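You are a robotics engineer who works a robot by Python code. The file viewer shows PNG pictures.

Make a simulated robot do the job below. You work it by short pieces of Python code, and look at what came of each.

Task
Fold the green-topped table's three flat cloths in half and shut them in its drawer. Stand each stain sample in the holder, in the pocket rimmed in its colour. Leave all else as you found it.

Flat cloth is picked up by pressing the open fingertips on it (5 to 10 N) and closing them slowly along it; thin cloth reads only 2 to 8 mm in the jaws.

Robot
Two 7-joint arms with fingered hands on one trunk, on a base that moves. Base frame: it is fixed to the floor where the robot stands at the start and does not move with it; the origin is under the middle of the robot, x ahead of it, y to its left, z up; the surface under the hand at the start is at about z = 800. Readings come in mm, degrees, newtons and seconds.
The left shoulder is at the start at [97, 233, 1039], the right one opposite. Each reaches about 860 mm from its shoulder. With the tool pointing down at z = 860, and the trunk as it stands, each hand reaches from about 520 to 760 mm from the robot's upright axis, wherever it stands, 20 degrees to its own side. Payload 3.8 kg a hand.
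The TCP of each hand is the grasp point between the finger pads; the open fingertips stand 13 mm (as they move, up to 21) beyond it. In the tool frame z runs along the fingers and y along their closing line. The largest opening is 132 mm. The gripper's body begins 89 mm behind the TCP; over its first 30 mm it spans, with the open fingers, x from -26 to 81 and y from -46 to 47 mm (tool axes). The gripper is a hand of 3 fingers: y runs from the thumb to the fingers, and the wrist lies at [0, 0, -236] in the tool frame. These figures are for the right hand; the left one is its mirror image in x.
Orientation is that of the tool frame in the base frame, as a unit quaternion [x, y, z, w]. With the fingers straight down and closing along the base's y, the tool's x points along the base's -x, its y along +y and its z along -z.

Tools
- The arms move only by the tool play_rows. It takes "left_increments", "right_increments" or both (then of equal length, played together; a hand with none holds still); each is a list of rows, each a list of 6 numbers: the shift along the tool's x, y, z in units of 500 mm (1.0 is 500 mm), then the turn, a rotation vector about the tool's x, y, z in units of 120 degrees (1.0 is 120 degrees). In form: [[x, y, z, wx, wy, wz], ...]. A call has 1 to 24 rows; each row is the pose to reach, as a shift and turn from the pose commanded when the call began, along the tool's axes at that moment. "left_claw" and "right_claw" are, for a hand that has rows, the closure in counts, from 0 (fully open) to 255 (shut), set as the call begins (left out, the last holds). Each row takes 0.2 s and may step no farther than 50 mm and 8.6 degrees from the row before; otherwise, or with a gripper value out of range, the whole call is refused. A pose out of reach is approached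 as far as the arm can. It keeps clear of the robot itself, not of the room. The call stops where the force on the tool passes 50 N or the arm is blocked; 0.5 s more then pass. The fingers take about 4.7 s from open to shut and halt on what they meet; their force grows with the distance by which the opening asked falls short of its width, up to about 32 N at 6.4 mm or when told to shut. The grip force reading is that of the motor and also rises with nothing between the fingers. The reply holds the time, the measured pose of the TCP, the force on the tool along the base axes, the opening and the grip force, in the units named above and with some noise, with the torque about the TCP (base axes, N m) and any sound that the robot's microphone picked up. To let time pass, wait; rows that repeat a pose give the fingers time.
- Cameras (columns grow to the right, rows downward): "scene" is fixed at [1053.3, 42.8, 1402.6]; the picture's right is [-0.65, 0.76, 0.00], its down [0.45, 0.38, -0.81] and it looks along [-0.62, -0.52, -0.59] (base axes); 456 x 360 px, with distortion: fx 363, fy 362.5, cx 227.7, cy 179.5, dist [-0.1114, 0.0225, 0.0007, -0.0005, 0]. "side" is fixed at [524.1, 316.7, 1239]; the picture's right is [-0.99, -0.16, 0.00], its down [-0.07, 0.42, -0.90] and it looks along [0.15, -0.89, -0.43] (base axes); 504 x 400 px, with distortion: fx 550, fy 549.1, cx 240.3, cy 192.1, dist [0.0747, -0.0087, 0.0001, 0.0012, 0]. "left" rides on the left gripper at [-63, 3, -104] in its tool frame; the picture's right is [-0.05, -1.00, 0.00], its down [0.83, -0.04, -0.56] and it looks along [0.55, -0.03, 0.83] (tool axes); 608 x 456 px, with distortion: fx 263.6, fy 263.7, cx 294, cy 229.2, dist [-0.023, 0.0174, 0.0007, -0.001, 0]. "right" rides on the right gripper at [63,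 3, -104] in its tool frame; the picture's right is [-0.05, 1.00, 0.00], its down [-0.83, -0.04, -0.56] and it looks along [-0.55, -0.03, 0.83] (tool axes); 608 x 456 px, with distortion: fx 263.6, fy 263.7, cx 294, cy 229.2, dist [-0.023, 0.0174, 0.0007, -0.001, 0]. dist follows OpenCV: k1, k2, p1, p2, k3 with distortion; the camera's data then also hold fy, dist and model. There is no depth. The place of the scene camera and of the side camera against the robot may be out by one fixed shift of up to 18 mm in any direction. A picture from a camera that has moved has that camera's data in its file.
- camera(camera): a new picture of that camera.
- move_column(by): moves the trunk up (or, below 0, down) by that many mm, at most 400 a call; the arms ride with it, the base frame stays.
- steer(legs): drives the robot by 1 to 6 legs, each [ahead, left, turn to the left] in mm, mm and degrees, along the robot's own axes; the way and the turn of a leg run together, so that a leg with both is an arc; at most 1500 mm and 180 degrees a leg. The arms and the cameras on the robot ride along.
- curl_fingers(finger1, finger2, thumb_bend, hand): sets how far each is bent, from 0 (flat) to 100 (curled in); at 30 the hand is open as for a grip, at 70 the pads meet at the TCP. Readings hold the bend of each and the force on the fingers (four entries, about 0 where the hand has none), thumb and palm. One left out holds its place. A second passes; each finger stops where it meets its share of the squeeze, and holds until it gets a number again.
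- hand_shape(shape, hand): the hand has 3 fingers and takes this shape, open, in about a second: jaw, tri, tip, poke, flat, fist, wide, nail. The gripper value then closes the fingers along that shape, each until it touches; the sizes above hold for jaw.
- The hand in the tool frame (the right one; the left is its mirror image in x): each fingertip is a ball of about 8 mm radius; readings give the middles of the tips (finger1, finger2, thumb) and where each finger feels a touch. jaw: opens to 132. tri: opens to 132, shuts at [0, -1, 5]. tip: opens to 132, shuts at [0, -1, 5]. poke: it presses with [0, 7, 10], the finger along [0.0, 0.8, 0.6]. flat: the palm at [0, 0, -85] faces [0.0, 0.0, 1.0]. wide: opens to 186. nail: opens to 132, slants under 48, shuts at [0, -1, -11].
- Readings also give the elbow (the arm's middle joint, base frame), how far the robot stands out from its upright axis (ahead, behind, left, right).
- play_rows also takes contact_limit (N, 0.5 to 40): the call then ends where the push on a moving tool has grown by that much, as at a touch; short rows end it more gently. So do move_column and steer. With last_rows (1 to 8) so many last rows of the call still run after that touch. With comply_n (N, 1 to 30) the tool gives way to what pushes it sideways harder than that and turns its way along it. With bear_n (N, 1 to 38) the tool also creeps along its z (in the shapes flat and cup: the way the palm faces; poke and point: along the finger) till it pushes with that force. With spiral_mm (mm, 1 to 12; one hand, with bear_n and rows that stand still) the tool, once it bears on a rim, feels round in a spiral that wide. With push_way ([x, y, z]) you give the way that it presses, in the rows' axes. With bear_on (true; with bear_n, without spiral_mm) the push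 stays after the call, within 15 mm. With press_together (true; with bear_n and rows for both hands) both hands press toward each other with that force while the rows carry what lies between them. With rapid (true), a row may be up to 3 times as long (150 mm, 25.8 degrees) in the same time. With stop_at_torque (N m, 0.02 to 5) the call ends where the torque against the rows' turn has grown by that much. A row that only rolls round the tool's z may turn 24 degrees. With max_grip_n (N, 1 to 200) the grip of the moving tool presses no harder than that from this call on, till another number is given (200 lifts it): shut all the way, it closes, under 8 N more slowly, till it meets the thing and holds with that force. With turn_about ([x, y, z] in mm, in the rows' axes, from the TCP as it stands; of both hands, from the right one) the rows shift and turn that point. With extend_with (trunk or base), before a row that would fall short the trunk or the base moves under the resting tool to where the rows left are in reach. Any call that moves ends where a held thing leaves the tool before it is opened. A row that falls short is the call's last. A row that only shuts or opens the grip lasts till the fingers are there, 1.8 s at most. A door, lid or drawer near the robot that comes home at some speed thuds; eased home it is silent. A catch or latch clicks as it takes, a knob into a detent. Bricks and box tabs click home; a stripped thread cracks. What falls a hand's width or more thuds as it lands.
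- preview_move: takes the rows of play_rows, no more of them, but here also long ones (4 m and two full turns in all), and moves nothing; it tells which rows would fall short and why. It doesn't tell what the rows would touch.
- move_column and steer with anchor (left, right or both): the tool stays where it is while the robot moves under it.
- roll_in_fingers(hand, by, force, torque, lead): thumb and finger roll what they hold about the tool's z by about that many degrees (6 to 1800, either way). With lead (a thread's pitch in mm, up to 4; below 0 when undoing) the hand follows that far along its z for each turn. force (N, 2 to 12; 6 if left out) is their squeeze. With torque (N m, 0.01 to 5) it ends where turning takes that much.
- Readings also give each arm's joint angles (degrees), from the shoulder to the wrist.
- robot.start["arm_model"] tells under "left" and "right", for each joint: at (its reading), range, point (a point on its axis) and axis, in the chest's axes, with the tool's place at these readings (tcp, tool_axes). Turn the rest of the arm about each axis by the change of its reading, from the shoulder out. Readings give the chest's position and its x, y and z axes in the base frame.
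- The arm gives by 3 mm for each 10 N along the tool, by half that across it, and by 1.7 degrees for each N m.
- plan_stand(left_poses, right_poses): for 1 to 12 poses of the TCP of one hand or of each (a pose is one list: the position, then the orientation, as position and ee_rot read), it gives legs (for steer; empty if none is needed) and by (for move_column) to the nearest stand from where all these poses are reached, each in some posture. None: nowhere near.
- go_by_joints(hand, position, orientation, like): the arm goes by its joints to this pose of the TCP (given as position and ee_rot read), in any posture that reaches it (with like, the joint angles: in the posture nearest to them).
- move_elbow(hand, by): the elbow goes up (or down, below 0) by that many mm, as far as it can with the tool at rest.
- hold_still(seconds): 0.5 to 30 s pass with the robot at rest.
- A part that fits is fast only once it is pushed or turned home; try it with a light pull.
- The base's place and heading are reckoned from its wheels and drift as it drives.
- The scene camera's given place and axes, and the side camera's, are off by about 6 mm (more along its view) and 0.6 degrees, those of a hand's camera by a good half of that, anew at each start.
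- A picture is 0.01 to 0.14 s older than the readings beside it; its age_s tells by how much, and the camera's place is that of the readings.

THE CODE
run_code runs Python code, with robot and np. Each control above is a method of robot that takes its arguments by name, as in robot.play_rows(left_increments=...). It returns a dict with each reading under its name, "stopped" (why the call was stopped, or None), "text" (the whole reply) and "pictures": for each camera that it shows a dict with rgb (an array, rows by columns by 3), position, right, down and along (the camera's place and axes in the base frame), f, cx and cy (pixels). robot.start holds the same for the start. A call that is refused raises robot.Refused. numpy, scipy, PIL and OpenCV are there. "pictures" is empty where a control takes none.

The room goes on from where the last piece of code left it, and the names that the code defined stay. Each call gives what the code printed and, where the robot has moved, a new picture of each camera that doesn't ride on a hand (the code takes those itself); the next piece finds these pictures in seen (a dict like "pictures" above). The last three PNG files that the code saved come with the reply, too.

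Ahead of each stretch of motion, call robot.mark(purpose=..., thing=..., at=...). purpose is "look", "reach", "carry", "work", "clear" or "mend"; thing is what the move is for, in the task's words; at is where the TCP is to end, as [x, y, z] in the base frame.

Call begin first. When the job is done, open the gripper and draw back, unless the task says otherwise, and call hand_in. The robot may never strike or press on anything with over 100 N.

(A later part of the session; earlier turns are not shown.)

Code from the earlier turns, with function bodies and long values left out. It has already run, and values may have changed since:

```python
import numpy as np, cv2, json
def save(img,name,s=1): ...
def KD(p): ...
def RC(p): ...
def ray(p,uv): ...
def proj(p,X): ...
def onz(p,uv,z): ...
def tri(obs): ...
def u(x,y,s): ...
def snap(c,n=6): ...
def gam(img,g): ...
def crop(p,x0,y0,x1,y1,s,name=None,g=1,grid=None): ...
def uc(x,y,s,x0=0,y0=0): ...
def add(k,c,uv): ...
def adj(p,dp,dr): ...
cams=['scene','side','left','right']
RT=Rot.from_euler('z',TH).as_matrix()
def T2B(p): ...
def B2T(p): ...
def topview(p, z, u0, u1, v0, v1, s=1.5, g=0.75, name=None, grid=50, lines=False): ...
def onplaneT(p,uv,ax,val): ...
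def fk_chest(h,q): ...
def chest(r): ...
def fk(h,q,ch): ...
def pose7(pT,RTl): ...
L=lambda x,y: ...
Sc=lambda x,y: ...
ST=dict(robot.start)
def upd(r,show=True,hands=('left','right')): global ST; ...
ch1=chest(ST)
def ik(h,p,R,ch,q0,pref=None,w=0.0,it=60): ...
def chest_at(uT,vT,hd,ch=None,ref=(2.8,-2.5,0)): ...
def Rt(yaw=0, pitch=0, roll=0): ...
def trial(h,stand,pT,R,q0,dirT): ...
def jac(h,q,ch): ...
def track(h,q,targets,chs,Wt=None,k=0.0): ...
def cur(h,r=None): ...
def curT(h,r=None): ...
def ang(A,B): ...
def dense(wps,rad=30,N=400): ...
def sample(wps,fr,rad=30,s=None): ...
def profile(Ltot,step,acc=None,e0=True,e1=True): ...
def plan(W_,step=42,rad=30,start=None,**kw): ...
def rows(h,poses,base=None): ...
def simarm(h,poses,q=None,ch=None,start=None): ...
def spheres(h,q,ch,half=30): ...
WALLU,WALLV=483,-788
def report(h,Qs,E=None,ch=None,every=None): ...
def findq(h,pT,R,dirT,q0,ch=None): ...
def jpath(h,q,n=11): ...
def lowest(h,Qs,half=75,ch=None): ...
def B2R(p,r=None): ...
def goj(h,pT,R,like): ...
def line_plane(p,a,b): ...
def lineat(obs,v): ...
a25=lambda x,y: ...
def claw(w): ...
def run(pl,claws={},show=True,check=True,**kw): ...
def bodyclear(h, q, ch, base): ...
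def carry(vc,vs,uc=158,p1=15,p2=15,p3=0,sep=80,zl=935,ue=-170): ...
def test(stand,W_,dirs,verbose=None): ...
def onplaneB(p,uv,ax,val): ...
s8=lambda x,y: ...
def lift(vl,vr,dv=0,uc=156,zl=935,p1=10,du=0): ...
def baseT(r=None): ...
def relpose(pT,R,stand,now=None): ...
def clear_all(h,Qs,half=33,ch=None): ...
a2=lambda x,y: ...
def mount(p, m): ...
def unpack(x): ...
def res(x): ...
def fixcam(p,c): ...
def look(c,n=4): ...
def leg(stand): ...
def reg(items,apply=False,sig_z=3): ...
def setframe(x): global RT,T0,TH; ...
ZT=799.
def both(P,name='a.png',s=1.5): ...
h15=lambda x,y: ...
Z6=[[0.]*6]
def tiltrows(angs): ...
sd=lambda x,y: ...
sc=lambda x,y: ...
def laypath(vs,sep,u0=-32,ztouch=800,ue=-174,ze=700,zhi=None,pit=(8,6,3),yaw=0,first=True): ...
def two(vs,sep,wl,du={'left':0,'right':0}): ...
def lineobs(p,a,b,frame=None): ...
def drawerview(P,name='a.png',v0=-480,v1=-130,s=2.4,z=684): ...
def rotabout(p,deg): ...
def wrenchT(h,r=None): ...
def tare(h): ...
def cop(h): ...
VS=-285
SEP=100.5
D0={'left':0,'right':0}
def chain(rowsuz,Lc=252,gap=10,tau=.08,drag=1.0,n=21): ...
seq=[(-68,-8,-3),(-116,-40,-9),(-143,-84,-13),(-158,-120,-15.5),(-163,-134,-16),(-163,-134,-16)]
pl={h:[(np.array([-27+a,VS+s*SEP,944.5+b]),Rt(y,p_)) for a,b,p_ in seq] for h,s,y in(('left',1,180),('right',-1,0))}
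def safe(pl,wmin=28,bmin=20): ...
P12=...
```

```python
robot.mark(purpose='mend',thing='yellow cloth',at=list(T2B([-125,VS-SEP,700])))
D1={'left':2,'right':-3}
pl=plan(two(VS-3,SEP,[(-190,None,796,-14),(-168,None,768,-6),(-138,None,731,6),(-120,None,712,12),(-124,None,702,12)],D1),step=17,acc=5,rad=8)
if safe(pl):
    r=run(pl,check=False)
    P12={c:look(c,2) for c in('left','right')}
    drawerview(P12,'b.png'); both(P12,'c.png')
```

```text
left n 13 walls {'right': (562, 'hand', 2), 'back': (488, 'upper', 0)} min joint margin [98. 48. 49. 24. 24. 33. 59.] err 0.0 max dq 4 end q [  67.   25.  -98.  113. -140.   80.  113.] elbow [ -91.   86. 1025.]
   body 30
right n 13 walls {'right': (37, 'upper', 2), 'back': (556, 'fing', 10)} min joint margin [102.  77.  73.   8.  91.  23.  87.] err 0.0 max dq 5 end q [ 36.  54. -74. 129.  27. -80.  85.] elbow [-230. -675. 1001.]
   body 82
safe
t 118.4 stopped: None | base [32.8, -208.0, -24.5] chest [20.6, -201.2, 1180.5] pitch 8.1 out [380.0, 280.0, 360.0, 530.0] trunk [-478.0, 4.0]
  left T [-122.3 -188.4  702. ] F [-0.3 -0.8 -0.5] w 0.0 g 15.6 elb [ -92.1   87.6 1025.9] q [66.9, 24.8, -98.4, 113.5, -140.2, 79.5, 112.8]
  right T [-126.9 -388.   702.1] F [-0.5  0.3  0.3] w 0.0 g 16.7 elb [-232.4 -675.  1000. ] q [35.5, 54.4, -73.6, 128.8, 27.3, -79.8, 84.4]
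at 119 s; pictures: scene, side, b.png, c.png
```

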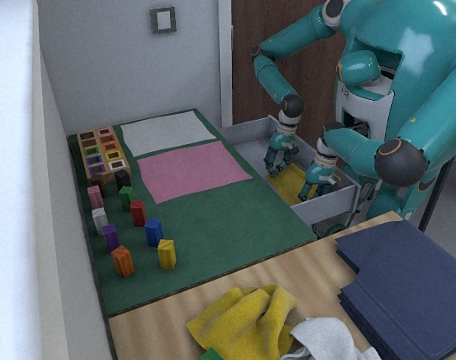

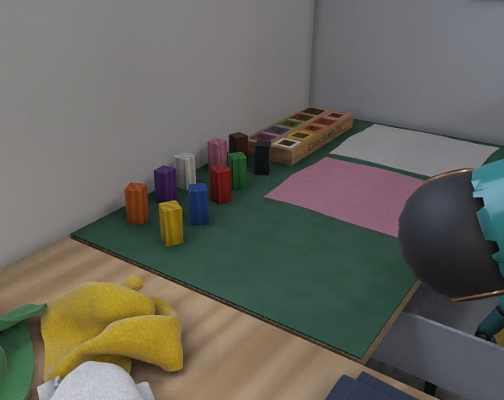

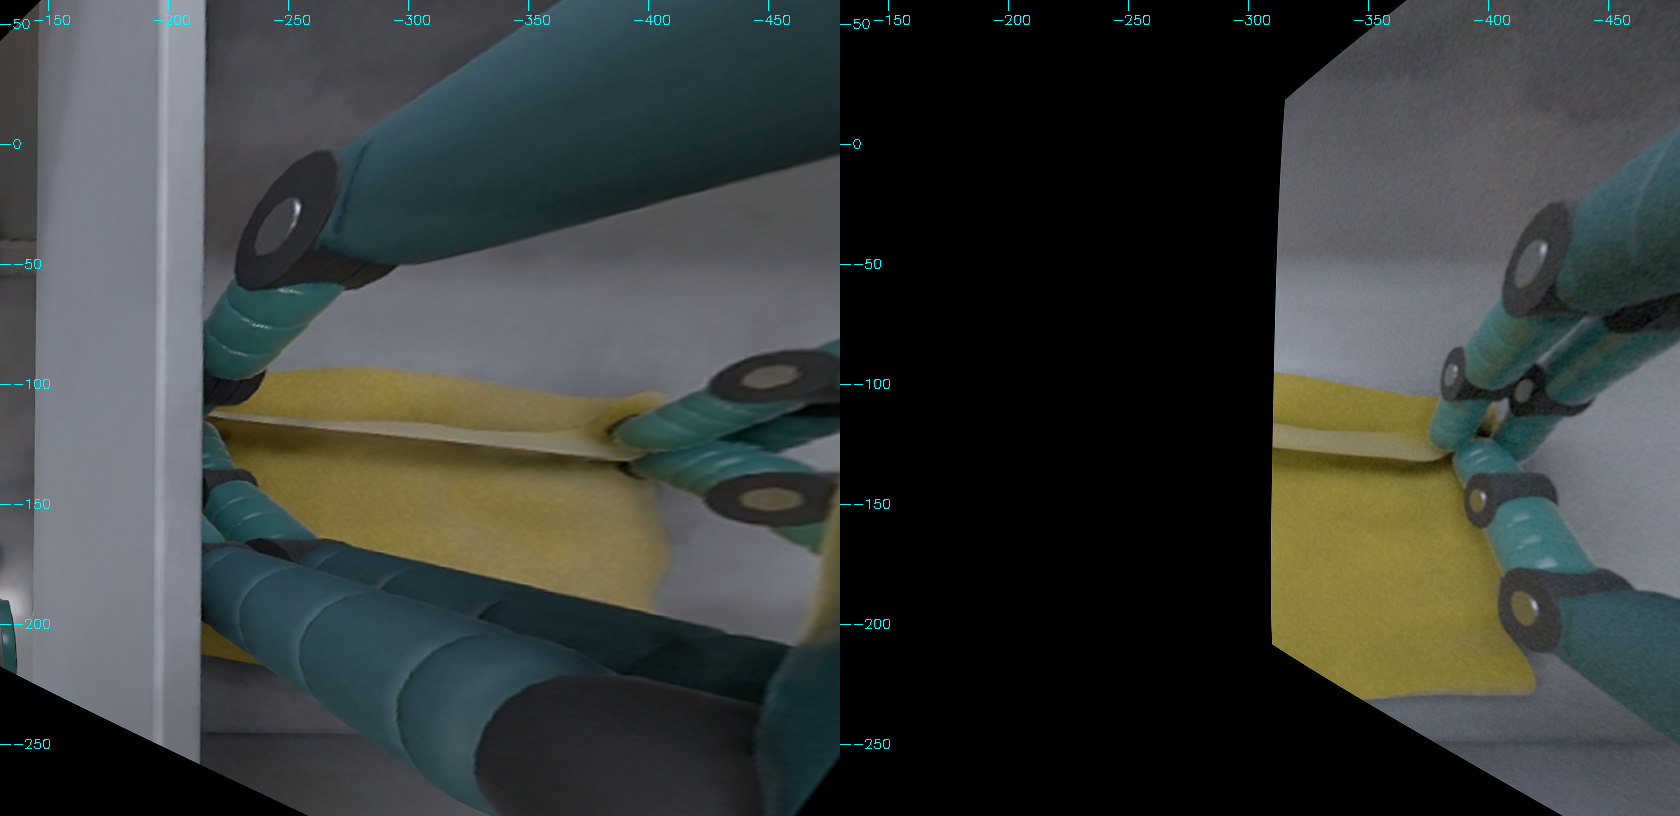

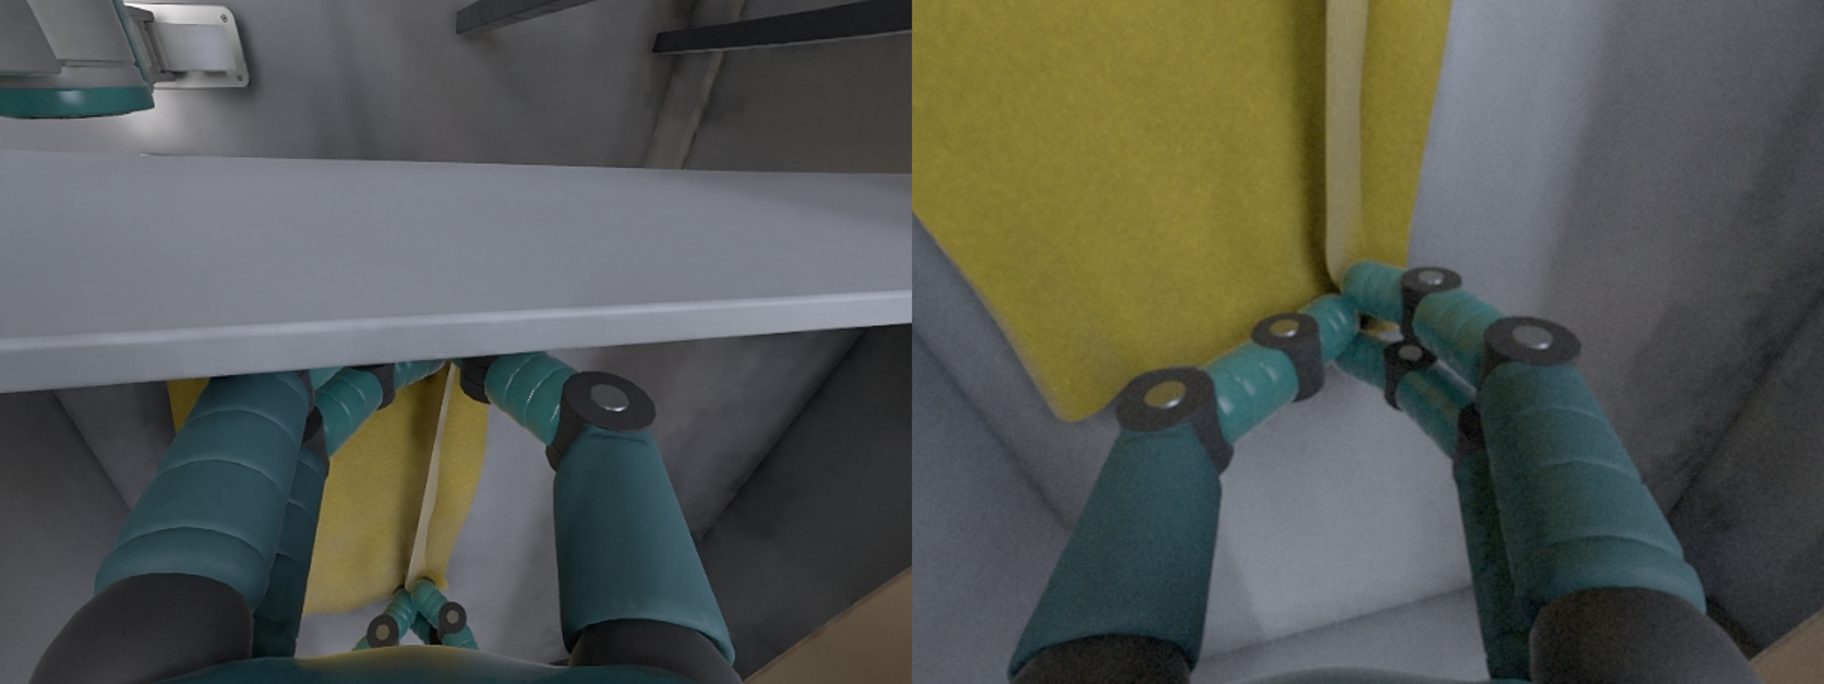

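```python
robot.mark(purpose='clear',thing='yellow cloth',at=list(T2B([-100,-375,830])))
pl={h:[(curT(h)[0]+[0,0,z],curT(h)[1]) for z in(0.5,1.5,3,5,8,14)] for h in('left','right')}
st={h:pl[h][-1] for h in pl}
p2=plan(two(-290,86,[(-120,None,760,9),(-90,None,835,5)],D0),step=22,acc=8,rad=15,start=st)
pl={h:pl[h]+p2[h] for h in pl}
if safe(pl):
    r=run(pl,{'left':23,'right':23},check=False)
    P13={c:look(c,3) for c in('left','right')}
    drawerview(P13,'b.png',-520,-130,2.2); both(P13,'c.png')
```

```text
left n 15 walls {'right': (546, 'fore', 9), 'back': (472, 'upper', 14)} min joint margin [91. 48. 49. 25. 24. 28. 59.] err 0.0 max dq 4 end q [  79.   29.  -82.  118. -114.   87.  106.] elbow [ -59.   88. 1105.]
   body 26
right n 15 walls {'right': (41, 'upper', 5), 'back': (515, 'fing', 14)} min joint margin [102.  77.  73.   8. 104.  22.  87.] err 0.0 max dq 5 end q [ 51.  57. -60. 135.  60. -93.  83.] elbow [-170. -669. 1063.]
   body 78
safe
t 122.6 stopped: None | base [32.8, -207.9, -24.5] chest [20.9, -201.2, 1180.4] pitch 8.1 out [400.0, 280.0, 350.0, 530.0] trunk [-478.0, 4.0]
  left T [ -90.3 -203.8  835.1] F [ 0.2 -0.1 -0.7] w 23.0 g 0.1 elb [ -58.6   86.2 1103.1] q [79.2, 29.0, -82.1, 118.5, -114.2, 87.5, 106.2]
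  right T [ -89.7 -376.2  834.6] F [-0.4 -0.6 -0.3] w 22.2 g 0.0 elb [-167.8 -669.4 1065.9] q [52.2, 57.5, -60.7, 135.1, 60.0, -92.7, 83.7]
at 123 s; pictures: scene, side, b.png, c.png
```

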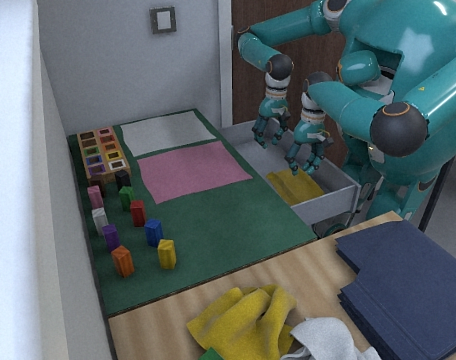

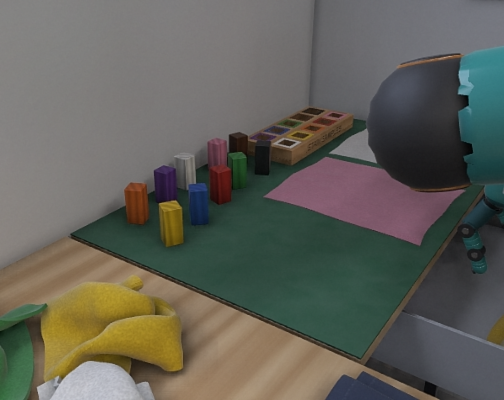

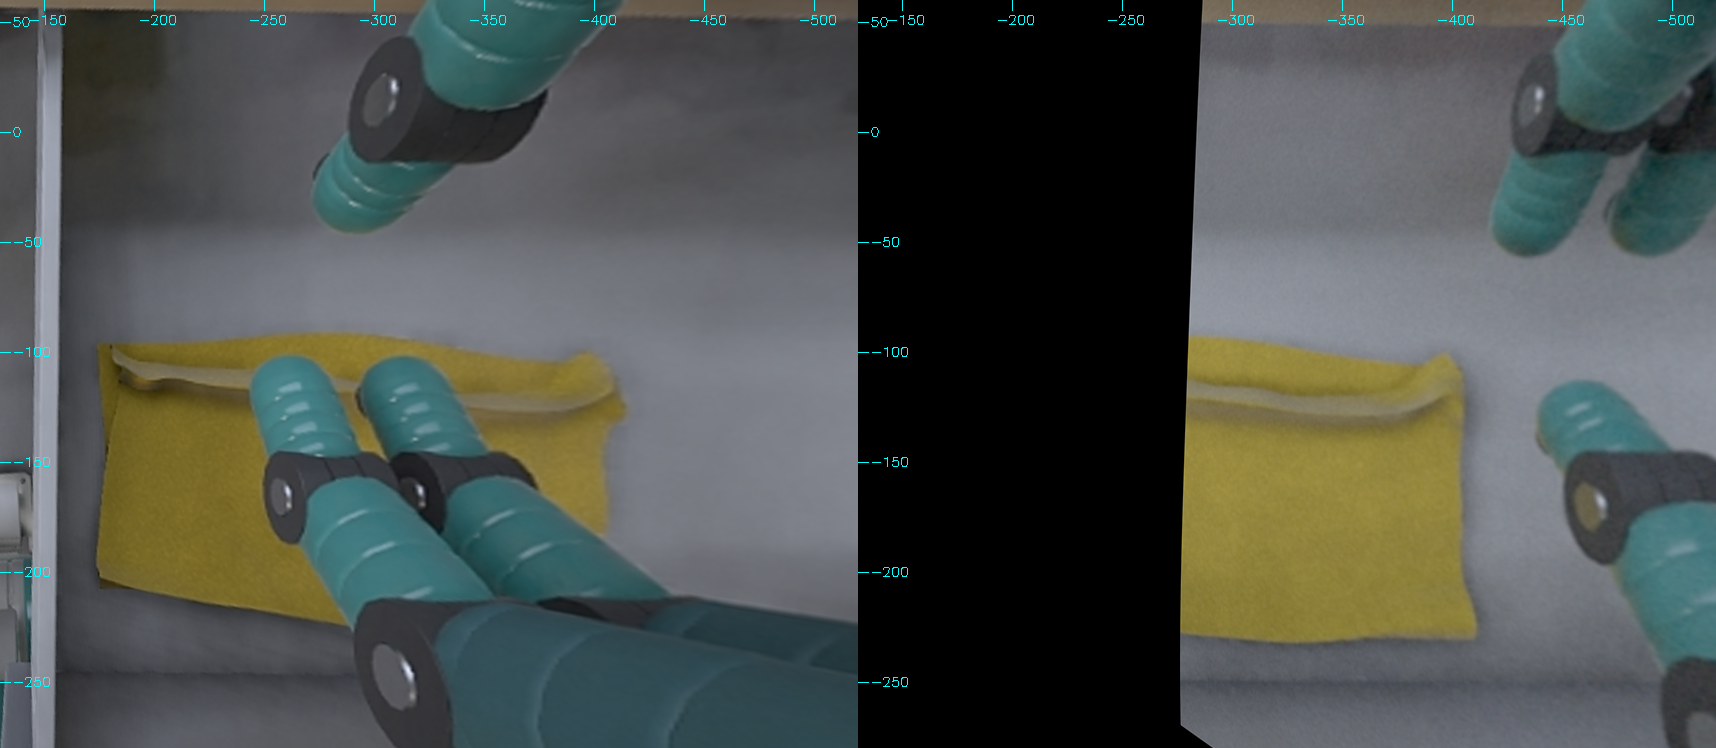

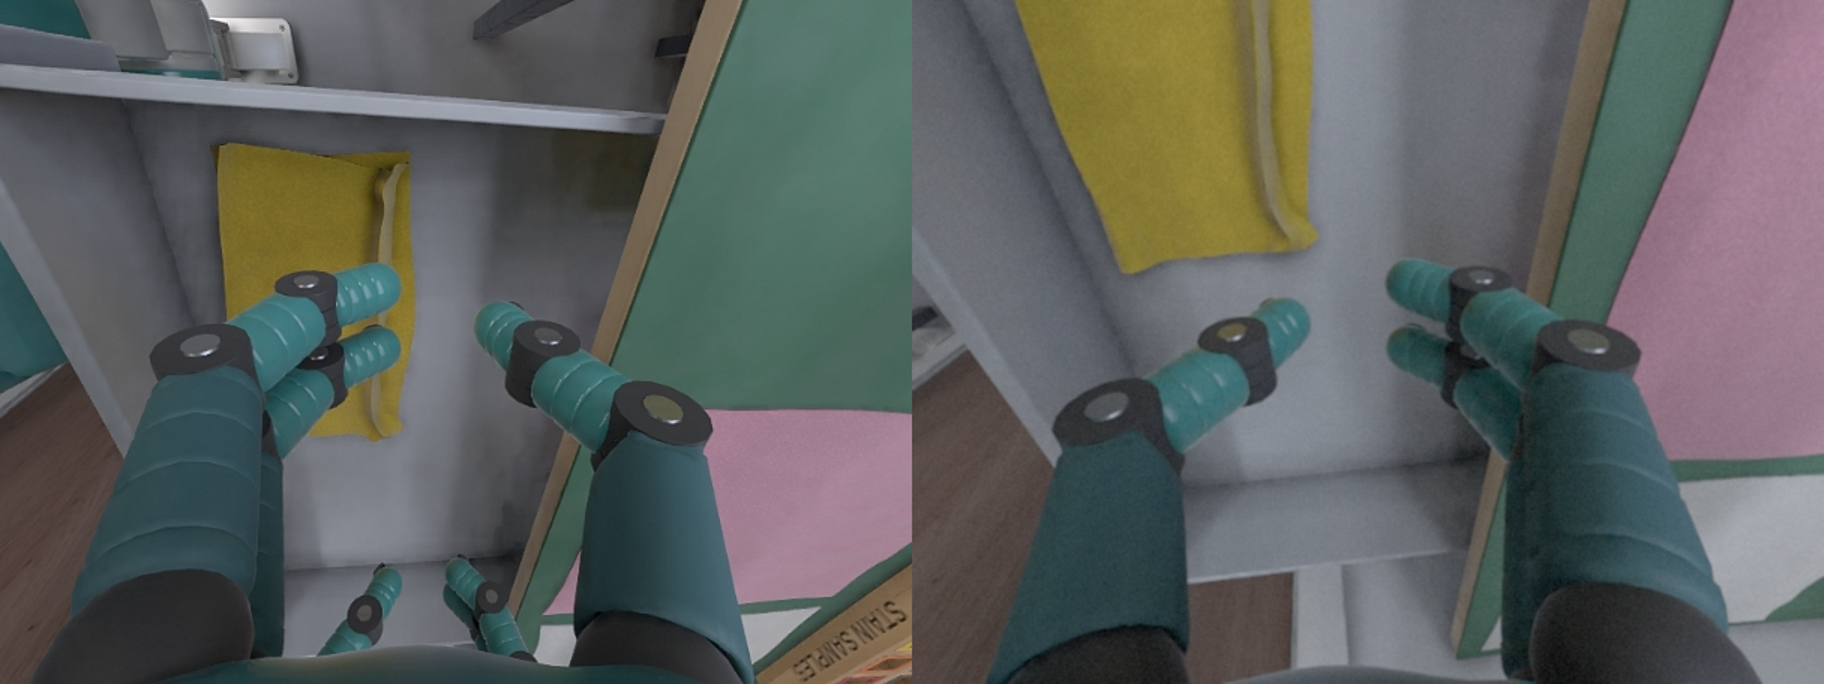

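```python
def swivel_to(h,q,ch,dirT):
    p,R,pts,_=fk(h,q,ch)
    return ik(h,p,R,ch,q,pref=pts[1]+RT@np.array(dirT,float)*400,w=.01)[0]
def seqsim(stages,qs=None,verbose=True):
    """stages: (name, stand, W_ or None, {hand: elbow dir})"""
    q={h:np.array((qs or ST and {k:ST[k+'_joint angles'] for k in('left','right')})[h],float) for h in('left','right')}
    for nm,stand,W_,el in stages:
        ch=chest_at(*stand,ch=ch1)
        for h,d in el.items(): q[h]=swivel_to(h,q[h],ch,d)
        st={h:(B2T(fk(h,q[h],ch)[0]),RT.T@fk(h,q[h],ch)[1]) for h in q}
        print('--',nm,stand,'from',{h:st[h][0].round().tolist() for h in st})
        pl=plan(W_,step=25,start=st,rad=15)
        for h in pl:
            Qs,E=simarm(h,pl[h],q[h],ch); q[h]=Qs[-1]
            print('  body %d'%min(bodyclear(h,x,ch,stand) for x in Qs),end=' '); report(h,Qs,E,ch)
    return q
def pair(uc_,vc,sep,z,pit=0,yaw=0,dp=(0,0)):
    c,s=np.cos(np.radians(yaw)),np.sin(np.radians(yaw))
    return {h:(np.array([uc_-sg*sep*s,vc+sg*sep*c,z]),Rt(y+yaw,pit+d)) for h,sg,y,d in(('left',1,180,dp[0]),('right',-1,0,dp[1]))}
def WP(*ps): return {h:[p[h] for p in ps] for h in('left','right')}
def relpair(p,stand,now=None): return {h:relpose(*p[h],stand,now) for h in p}
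now=tuple(baseT().round(1))
for S2,L2,el in [((-392,-255,-12),(-565,-310,-12),{}),((-392,-255,-12),(-565,-310,-12),{'right':[0,-1,-1.2]})]:
    seqsim([('ready',now,WP(pair(-20,-280,86,875,4,4),relpair(pair(140,-389,86,875,2),S2)),{}),
        ('pinch+lift',S2,WP(pair(158,-389,86,812),pair(155,-389,86,945,3)),el),
        ('lay',L2,WP(pair(-40,-505,86,940,3),pair(-30,-505,86,825,3),pair(-175,-505,86,700,3)),{})])
```

```text
-- ready (np.float64(-393.6), np.float64(-205.3), np.float64(0.2)) from {'left': [-91.0, -204.0, 835.0], 'right': [-89.0, -377.0, 834.0]}
  body 78 left n 13 walls {'right': (545, 'fore', 0), 'back': (287, 'fing', 12)} min joint margin [85. 53. 66. 26. 51. 28. 67.] err 0.0 max dq 5 end q [ 85.  33. -73.  74. -99.  84.  71.] elbow [ -52.   95. 1143.]
  body 123 right n 13 walls {'right': (50, 'upper', 0), 'back': (248, 'fing', 12)} min joint margin [92. 55. 87. 10. 91. 21. 90.] err 0.0 max dq 8 end q [ 78.  32. -60.  66.  73. -89.  35.] elbow [ -57. -510. 1114.]
-- pinch+lift (-392, -255, -12) from {'left': [140.0, -303.0, 875.0], 'right': [140.0, -475.0, 875.0]}
  body 223 left n 10 walls {'right': (447, 'hand', 3), 'back': (264, 'fing', 3)} min joint margin [ 79.  51.  72.  61.  64.  26. 102.] err 0.0 max dq 5 end q [ 91.  34. -70.  73. -95.  89.  69.] elbow [   9.  -35. 1181.]
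  body 228 right n 10 walls {'right': (98, 'upper', 0), 'back': (264, 'fing', 3)} min joint margin [ 85.  47.  85.  49.  89.  20. 138.] err 0.0 max dq 7 end q [ 85.  32. -58.  64.  75. -95.  34.] elbow [-118. -619. 1151.]
-- lay (-565, -310, -12) from {'left': [-18.0, -358.0, 945.0], 'right': [-18.0, -530.0, 945.0]}
  body 149 left n 17 walls {'right': (331, 'fore', 3), 'back': (445, 'fing', 0)} min joint margin [78. 40. 61. 57. 47. 26. 79.] err 0.0 max dq 4 end q [  72.   17.  -86.   79. -117.   72.   93.] elbow [-206. -140. 1041.]
  body 228 right n 17 walls {'right': (-50, 'upper', 16), 'back': (445, 'fing', 0)} min joint margin [ 86.  57.  81.  53.  88.  20. 128.] err 0.0 max dq 5 end q [ 52.  46. -66.  91.  59. -73.  44.] elbow [-412. -768. 1025.]
-- ready (np.float64(-393.6), np.float64(-205.3), np.float64(0.2)) from {'left': [-91.0, -204.0, 835.0], 'right': [-89.0, -377.0, 834.0]}
  body 78 left n 13 walls {'right': (545, 'fore', 0), 'back': (287, 'fing', 12)} min joint margin [85. 53. 66. 26. 51. 28. 67.] err 0.0 max dq 5 end q [ 85.  33. -73.  74. -99.  84.  71.] elbow [ -52.   95. 1143.]
  body 123 right n 13 walls {'right': (50, 'upper', 0), 'back': (248, 'fing', 12)} min joint margin [92. 55. 87. 10. 91. 21. 90.] err 0.0 max dq 8 end q [ 78.  32. -60.  66.  73. -89.  35.] elbow [ -57. -510. 1114.]
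-- pinch+lift (-392, -255, -12) from {'left': [140.0, -303.0, 875.0], 'right': [140.0, -475.0, 875.0]}
  body 223 left n 10 walls {'right': (447, 'hand', 3), 'back': (264, 'fing', 3)} min joint margin [ 79.  51.  72.  61.  64.  26. 102.] err 0.0 max dq 5 end q [ 91.  34. -70.  73. -95.  89.  69.] elbow [   9.  -35. 1181.]
  body 203 right n 10 walls {'right': (144, 'upper', 0), 'back': (264, 'fing', 3)} min joint margin [ 97.  37. 117.  49. 120.   4. 148.] err 0.0 max dq 7 end q [  73.   19.  -25.   64.   44. -111.   24.] elbow [-121. -573. 1078.]
-- lay (-565, -310, -12) from {'left': [-18.0, -358.0, 945.0], 'right': [-18.0, -530.0, 945.0]}
  body 149 left n 17 walls {'right': (331, 'fore', 3), 'back': (445, 'fing', 0)} min joint margin [78. 40. 61. 57. 47. 26. 79.] err 0.0 max dq 4 end q [  72.   17.  -86.   79. -117.   72.   93.] elbow [-206. -140. 1041.]
  body 177 right n 17 walls {'right': (18, 'upper', 16), 'back': (445, 'fing', 0)} min joint margin [ 98.  43. 116.  53. 119.   2. 147.] err 0.0 max dq 5 end q [ 33.  28. -31.  91.  35. -94.  25.] elbow [-466. -700.  924.]
at 123 s; pictures: none, as the robot has not moved
```

```python
S2=(-392,-255,-12)
for L2 in [(-545,-262,-19),(-530,-235,-24),(-560,-255,-19)]:
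  for el in ({},{'right':[0,-1,-1.0]}):
    seqsim([('lift',S2,WP(pair(158,-389,86,812),pair(155,-389,86,945,3)),el),
        ('lay',L2,WP(pair(-45,-498,86,940,3),pair(-30,-498,86,825,3),pair(-175,-498,86,700,3)),{})],qs={'left':[85,33,-73,74,-99,84,71],'right':[78,32,-60,66,73,-89,35]})
```

```text
-- lift (-392, -255, -12) from {'left': [146.0, -299.0, 879.0], 'right': [140.0, -479.0, 873.0]}
  body 223 left n 10 walls {'right': (447, 'fore', 3), 'back': (264, 'fing', 3)} min joint margin [ 79.  50.  72.  61.  64.  26. 102.] err 0.0 max dq 5 end q [ 91.  34. -70.  73. -95.  89.  69.] elbow [   9.  -35. 1181.]
  body 228 right n 10 walls {'right': (97, 'upper', 0), 'back': (264, 'fing', 3)} min joint margin [ 85.  47.  85.  49.  88.  20. 138.] err 0.0 max dq 6 end q [ 85.  32. -58.  64.  76. -95.  34.] elbow [-118. -619. 1151.]
-- lay (-545, -262, -19) from {'left': [-8.0, -376.0, 945.0], 'right': [-29.0, -547.0, 945.0]}
  body 148 left n 16 walls {'right': (338, 'fore', 3), 'back': (439, 'fing', 0)} min joint margin [79. 41. 61. 64. 46. 25. 71.] err 0.0 max dq 6 end q [  71.   18.  -86.   80. -118.   73.  101.] elbow [-167. -132. 1039.]
  body 228 right n 16 walls {'right': (-9, 'upper', 15), 'back': (454, 'fing', 0)} min joint margin [ 86.  54.  80.  56.  88.  21. 136.] err 0.0 max dq 6 end q [ 55.  44. -67.  87.  60. -73.  36.] elbow [-434. -727. 1026.]
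-- lift (-392, -255, -12) from {'left': [146.0, -299.0, 879.0], 'right': [140.0, -479.0, 873.0]}
  body 223 left n 10 walls {'right': (447, 'fore', 3), 'back': (264, 'fing', 3)} min joint margin [ 79.  50.  72.  61.  64.  26. 102.] err 0.0 max dq 5 end q [ 91.  34. -70.  73. -95.  89.  69.] elbow [   9.  -35. 1181.]
  body 208 right n 10 walls {'right': (132, 'upper', 0), 'back': (264, 'fing', 3)} min joint margin [ 96.  39. 113.  49. 115.   6. 146.] err 0.0 max dq 6 end q [  74.   21.  -30.   64.   49. -109.   26.] elbow [-120. -583. 1087.]
-- lay (-545, -262, -19) from {'left': [-8.0, -376.0, 945.0], 'right': [-29.0, -547.0, 945.0]}
  body 148 left n 16 walls {'right': (338, 'fore', 3), 'back': (439, 'fing', 0)} min joint margin [79. 41. 61. 64. 46. 25. 71.] err 0.0 max dq 6 end q [  71.   18.  -86.   80. -118.   73.  101.] elbow [-167. -132. 1039.]
  body 189 right n 16 walls {'right': (44, 'upper', 15), 'back': (454, 'fing', 0)} min joint margin [ 96.  45. 110.  56. 113.   6. 147.] err 0.0 max dq 6 end q [ 38.  31. -37.  87.  41. -90.  21.] elbow [-473. -674.  943.]
-- lift (-392, -255, -12) from {'left': [146.0, -299.0, 879.0], 'right': [140.0, -479.0, 873.0]}
  body 223 left n 10 walls {'right': (447, 'fore', 3), 'back': (264, 'fing', 3)} min joint margin [ 79.  50.  72.  61.  64.  26. 102.] err 0.0 max dq 5 end q [ 91.  34. -70.  73. -95.  89.  69.] elbow [   9.  -35. 1181.]
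  body 228 right n 10 walls {'right': (97, 'upper', 0), 'back': (264, 'fing', 3)} min joint margin [ 85.  47.  85.  49.  88.  20. 138.] err 0.0 max dq 6 end q [ 85.  32. -58.  64.  76. -95.  34.] elbow [-118. -619. 1151.]
-- lay (-530, -235, -24) from {'left': [-5.0, -396.0, 945.0], 'right': [-41.0, -564.0, 945.0]}
  body 148 left n 17 walls {'right': (338, 'fore', 3), 'back': (435, 'fing', 0)} min joint margin [79. 42. 62. 63. 46. 25. 66.] err 0.0 max dq 7 end q [  70.   19.  -85.   81. -118.   73.  106.] elbow [-142. -134. 1037.]
  body 226 right n 17 walls {'right': (18, 'upper', 16), 'back': (456, 'fing', 7)} min joint margin [ 85.  50.  80.  51.  88.  21. 140.] err 0.0 max dq 6 end q [ 56.  42. -67.  84.  61. -72.  30.] elbow [-448. -700. 1027.]
-- lift (-392, -255, -12) from {'left': [146.0, -299.0, 879.0], 'right': [140.0, -479.0, 873.0]}
  body 223 left n 10 walls {'right': (447, 'fore', 3), 'back': (264, 'fing', 3)} min joint margin [ 79.  50.  72.  61.  64.  26. 102.] err 0.0 max dq 5 end q [ 91.  34. -70.  73. -95.  89.  69.] elbow [   9.  -35. 1181.]
  body 208 right n 10 walls {'right': (132, 'upper', 0), 'back': (264, 'fing', 3)} min joint margin [ 96.  39. 113.  49. 115.   6. 146.] err 0.0 max dq 6 end q [  74.   21.  -30.   64.   49. -109.   26.] elbow [-120. -583. 1087.]
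-- lay (-530, -235, -24) from {'left': [-5.0, -396.0, 945.0], 'right': [-41.0, -564.0, 945.0]}
  body 148 left n 17 walls {'right': (338, 'fore', 3), 'back': (435, 'fing', 0)} min joint margin [79. 42. 62. 63. 46. 25. 66.] err 0.0 max dq 7 end q [  70.   19.  -85.   81. -118.   73.  106.] elbow [-142. -134. 1037.]
  body 190 right n 17 walls {'right': (70, 'upper', 16), 'back': (456, 'fing', 7)} min joint margin [ 96.  42. 109.  50. 113.   6. 148.] err 0.0 max dq 6 end q [ 41.  29. -38.  83.  41. -89.  16.] elbow [-479. -648.  948.]
-- lift (-392, -255, -12) from {'left': [146.0, -299.0, 879.0], 'right': [140.0, -479.0, 873.0]}
  body 223 left n 10 walls {'right': (447, 'fore', 3), 'back': (264, 'fing', 3)} min joint margin [ 79.  50.  72.  61.  64.  26. 102.] err 0.0 max dq 5 end q [ 91.  34. -70.  73. -95.  89.  69.] elbow [   9.  -35. 1181.]
  body 228 right n 10 walls {'right': (97, 'upper', 0), 'back': (264, 'fing', 3)} min joint margin [ 85.  47.  85.  49.  88.  20. 138.] err 0.0 max dq 6 end q [ 85.  32. -58.  64.  76. -95.  34.] elbow [-118. -619. 1151.]
-- lay (-560, -255, -19) from {'left': [-23.0, -369.0, 945.0], 'right': [-44.0, -540.0, 945.0]}
  body 151 left n 16 walls {'right': (338, 'fore', 3), 'back': (451, 'fing', 0)} min joint margin [78. 40. 62. 58. 48. 26. 75.] err 0.0 max dq 5 end q [  72.   17.  -85.   76. -116.   72.   97.] elbow [-183. -132. 1041.]
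  body 230 right n 16 walls {'right': (4, 'upper', 15), 'back': (455, 'fing', 6)} min joint margin [ 86.  51.  81.  48.  88.  21. 139.] err 0.0 max dq 6 end q [ 56.  42. -66.  83.  61. -72.  33.] elbow [-441. -714. 1028.]
-- lift (-392, -255, -12) from {'left': [146.0, -299.0, 879.0], 'right': [140.0, -479.0, 873.0]}
  body 223 left n 10 walls {'right': (447, 'fore', 3), 'back': (264, 'fing', 3)} min joint margin [ 79.  50.  72.  61.  64.  26. 102.] err 0.0 max dq 5 end q [ 91.  34. -70.  73. -95.  89.  69.] elbow [   9.  -35. 1181.]
  body 208 right n 10 walls {'right': (132, 'upper', 0), 'back': (264, 'fing', 3)} min joint margin [ 96.  39. 113.  49. 115.   6. 146.] err 0.0 max dq 6 end q [  74.   21.  -30.   64.   49. -109.   26.] elbow [-120. -583. 1087.]
-- lay (-560, -255, -19) from {'left': [-23.0, -369.0, 945.0], 'right': [-44.0, -540.0, 945.0]}
  body 151 left n 16 walls {'right': (338, 'fore', 3), 'back': (451, 'fing', 0)} min joint margin [78. 40. 62. 58. 48. 26. 75.] err 0.0 max dq 5 end q [  72.   17.  -85.   76. -116.   72.   97.] elbow [-183. -132. 1041.]
  body 193 right n 16 walls {'right': (54, 'upper', 15), 'back': (455, 'fing', 6)} min joint margin [ 96.  43. 110.  48. 114.   6. 148.] err 0.0 max dq 6 end q [ 40.  30. -37.  83.  41. -89.  19.] elbow [-475. -664.  948.]
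at 123 s; pictures: none, as the robot has not moved
```

```python
robot.mark(purpose='reach',thing='pink cloth',at=list(T2B([157,-475,812])))
pl=plan(WP(pair(-20,-280,86,880,4,4),relpair(pair(140,-389,86,880,2),S2)),step=36,acc=10,rad=30)
assert safe(pl)
r=run(pl,check=False)
print(leg(S2))
r=upd(robot.steer(legs=[leg(S2)])); print(baseT())
P14={c:look(c,3) for c in('left','right')}
save(np.hstack([topview(P14['left'],ZT,-20,340,-640,-230,s=2),topview(P14['right'],ZT,-20,340,-790,-380,s=2,g=.6)]),'a.png'); both(P14,'b.png')
```

```text
left n 12 walls {'right': (545, 'fore', 0), 'back': (287, 'fing', 11)} min joint margin [85. 52. 65. 26. 51. 28. 67.] err 0.0 max dq 7 end q [ 85.  33. -73.  75. -99.  84.  71.] elbow [ -51.   96. 1146.]
   body 76
right n 12 walls {'right': (50, 'upper', 0), 'back': (248, 'fing', 11)} min joint margin [91. 55. 87. 10. 91. 21. 89.] err 0.0 max dq 10 end q [ 79.  32. -60.  66.  73. -90.  35.] elbow [ -57. -510. 1116.]
   body 121
safe
t 125.5 stopped: None | base [32.8, -207.9, -24.5] chest [20.7, -201.3, 1180.4] pitch 8.1 out [630.0, 280.0, 360.0, 380.0] trunk [-478.0, 4.0]
  left T [ 136.4 -139.7  879. ] F [-0.  -0.1 -0.6] w 23.0 g 0.1 elb [ -51.1   96.2 1143.9] q [84.5, 32.6, -72.4, 74.3, -98.9, 84.5, 70.4]
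  right T [ 172.6 -307.6  879.8] F [-0.3 -0.8 -0.5] w 22.2 g 0.0 elb [ -57.9 -508.9 1113.1] q [78.0, 31.3, -58.7, 66.2, 71.9, -90.6, 34.9]
[6.750105584605041, -49.329624471157146, -12.2]
t 127.0 stopped: None | base [15.1, -253.6, -36.6] chest [2.4, -244.7, 1180.4] pitch 8.1 out [630.0, 280.0, 360.0, 380.0] trunk [-478.0, 4.0]
  left T [ 139.3 -301.8  878.7] F [ 0.4 -0.1 -0.7] w 23.0 g 0.0 elb [   5.8  -31.8 1143.8] q [84.5, 32.6, -72.4, 74.4, -99.0, 84.5, 70.5]
  right T [ 139.5 -473.6  879.4] F [-0.6 -0.6 -0.6] w 22.2 g 0.1 elb [-128.  -621.6 1113.1] q [78.0, 31.3, -58.7, 66.3, 71.9, -90.6, 35.0]
[-390.6 -254.2  -11.9]
at 127 s; pictures: scene, side, a.png, b.png
```

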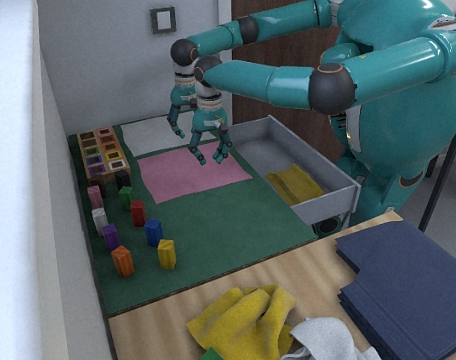

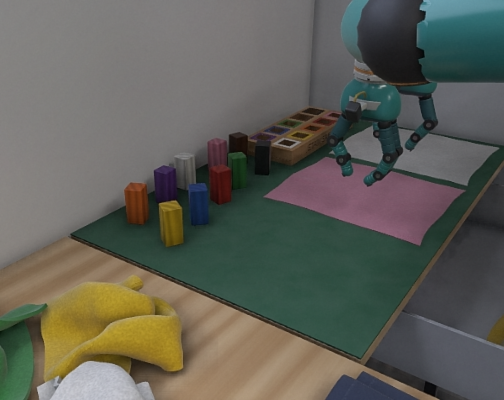

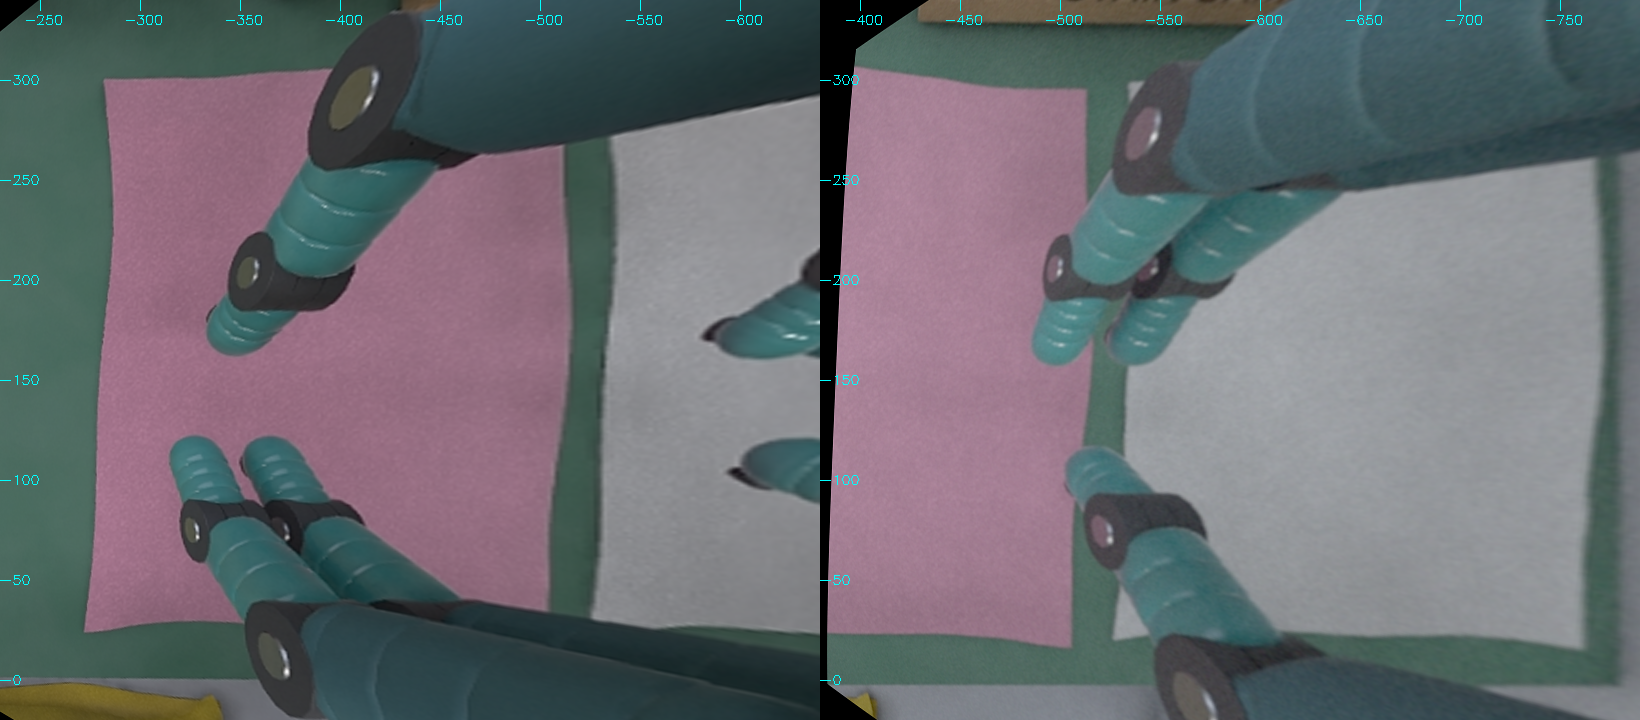

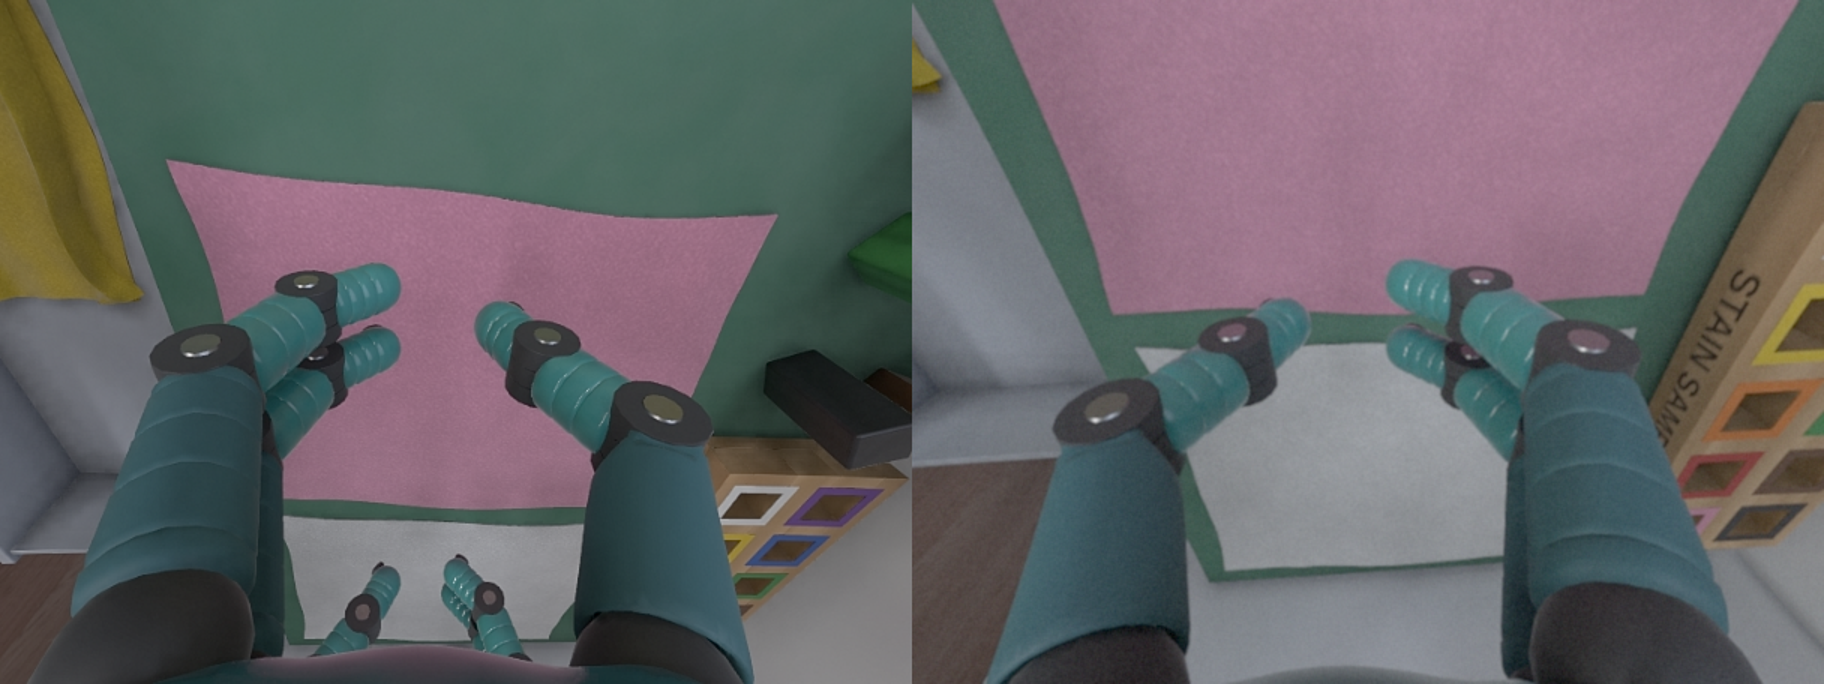

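```python
KL=np.array([166,-310,ZT+13+5]); KR=np.array([160,-486,ZT+13+5])
robot.mark(purpose='reach',thing='pink cloth',at=list(T2B(KR-[0,0,5])))
pl=plan({'left':[(KL+[-3,0,25],Rt(178,-1)),(KL,Rt(178,-1.3))],'right':[(KR+[-3,0,25],Rt(-2,.5)),(KR,Rt(-2,.3))]},step=18,acc=6,rad=15)
assert safe(pl)
r=run(pl,check=False)
tare('left'); tare('right')
r=upd(robot.play_rows(left_increments=Z6*6,right_increments=Z6*6,bear_n=7)); print(cop('left'),cop('right'))
for h in('left','right'):
    p,R=curT(h); print(h,(np.array(ST[h+'_fingertips'])@R.T+p).round(1))
```

```text
left n 7 walls {'right': (440, 'hand', 6), 'back': (254, 'fing', 5)} min joint margin [ 86.  46.  73.  52.  65.  31. 102.] err 0.0 max dq 5 end q [ 82.  23. -74.  54. -98.  80.  57.] elbow [  -5.  -76. 1112.]
   body 218
right n 7 walls {'right': (97, 'upper', 0), 'back': (261, 'fing', 6)} min joint margin [ 92.  47.  86.  47.  92.  25. 137.] err 0.0 max dq 4 end q [ 77.  24. -61.  49.  70. -84.  27.] elbow [-120. -586. 1093.]
   body 228
safe
t 128.9 stopped: None | base [15.0, -253.7, -36.6] chest [2.7, -244.3, 1180.4] pitch 8.1 out [650.0, 280.0, 320.0, 340.0] trunk [-478.0, 4.0]
  left T [ 166.1 -309.2  816.6] F [ 0.1 -0.2 -0.7] w 23.0 g 0.0 elb [  -4.1  -74.8 1112.9] q [81.9, 23.6, -73.9, 54.5, -98.7, 80.0, 56.8]
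  right T [ 160.5 -485.6  817. ] F [-0.3 -0.7 -0.4] w 22.2 g 0.0 elb [-120.7 -585.2 1091.8] q [76.7, 23.8, -60.0, 48.5, 69.7, -84.3, 26.9]
t 130.6 stopped: None | base [15.1, -253.7, -36.6] chest [1.6, -243.3, 1180.4] pitch 8.1 out [650.0, 280.0, 320.0, 340.0] trunk [-478.0, 4.0]
  left T [ 165.3 -309.9  810.5] F [0.3 2.  7.9] w 23.4 g 0.0 elb [  -5.8  -76.5 1108.9] q [81.4, 23.0, -74.2, 53.6, -98.9, 79.4, 56.4]
  right T [ 159.7 -486.1  811.2] F [-0.8 -1.   8.3] w 25.0 g 2.8 elb [-120.6 -582.9 1089. ] q [76.4, 23.2, -60.1, 47.3, 69.4, -83.7, 26.3]
   left_touch [None, None, [-0.4, -23.4, 14.0]]
(8.6, -8.2) (8.7, 1.0)
left [[ 146.3 -297.4  806.2]
 [ 144.8 -320.8  806.4]
 [ 185.9 -311.   805.6]]
right [[ 179.6 -474.5  805.8]
 [ 180.  -499.1  806.3]
 [ 139.6 -485.7  807. ]]
at 131 s; pictures: scene, side
```

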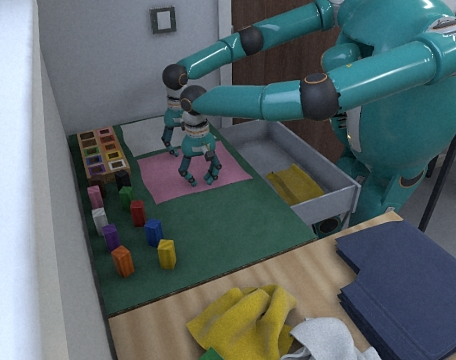

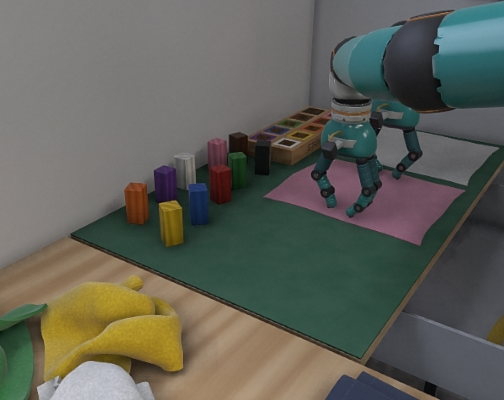

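```python
robot.mark(purpose='work',thing='pink cloth',at=list(T2B([157,-486,950])))
r=upd(robot.play_rows(left_increments=tiltrows(np.linspace(.1,.3,9)),right_increments=Z6*9,left_claw=255,right_claw=255,bear_n=7,max_grip_n=16)); print(cop('left'),cop('right'))
for h in('left','right'):
    p,R=curT(h); print(h,(np.array(ST[h+'_fingertips'])@R.T+p).round(1))
P15={c:look(c,3) for c in cams}
save(np.hstack([topview(P15['left'],ZT,-20,340,-560,-230,s=2.4),topview(P15['right'],ZT,-20,340,-640,-380,s=2.4,g=.6)]),'a.png'); both(P15,'b.png')
save(np.hstack([topview(P15['scene'],ZT,-20,340,-560,-230,s=2),topview(P15['side'],ZT,-20,340,-560,-230,s=2)]),'c.png')
```

```text
t 132.9 stopped: None | base [15.0, -253.7, -36.6] chest [2.4, -244.0, 1180.4] pitch 8.2 out [640.0, 280.0, 320.0, 340.0] trunk [-478.0, 4.0]
  left T [ 165.6 -310.3  809.9] F [1.2 0.7 2.4] w 2.0 g 16.2 elb [  -6.3  -80.1 1109. ] q [81.6, 22.5, -74.1, 52.5, -98.5, 79.7, 55.7]
  right T [ 160.2 -486.   810.7] F [-2.  -0.2  3. ] w 0.0 g 16.5 elb [-120.6 -583.  1088. ] q [76.3, 23.4, -60.0, 47.7, 69.3, -83.7, 26.5]
(3.1, -48.8) (3.4, 11.4)
left [[ 155.  -297.1  807.5]
 [ 155.2 -322.3  806.7]
 [ 167.6 -310.1  806.4]]
right [[ 159.9 -473.3  806.3]
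 [ 159.9 -498.3  807.3]
 [ 158.4 -485.6  807.2]]
at 133 s; pictures: scene, side, a.png, b.png, c.png
```

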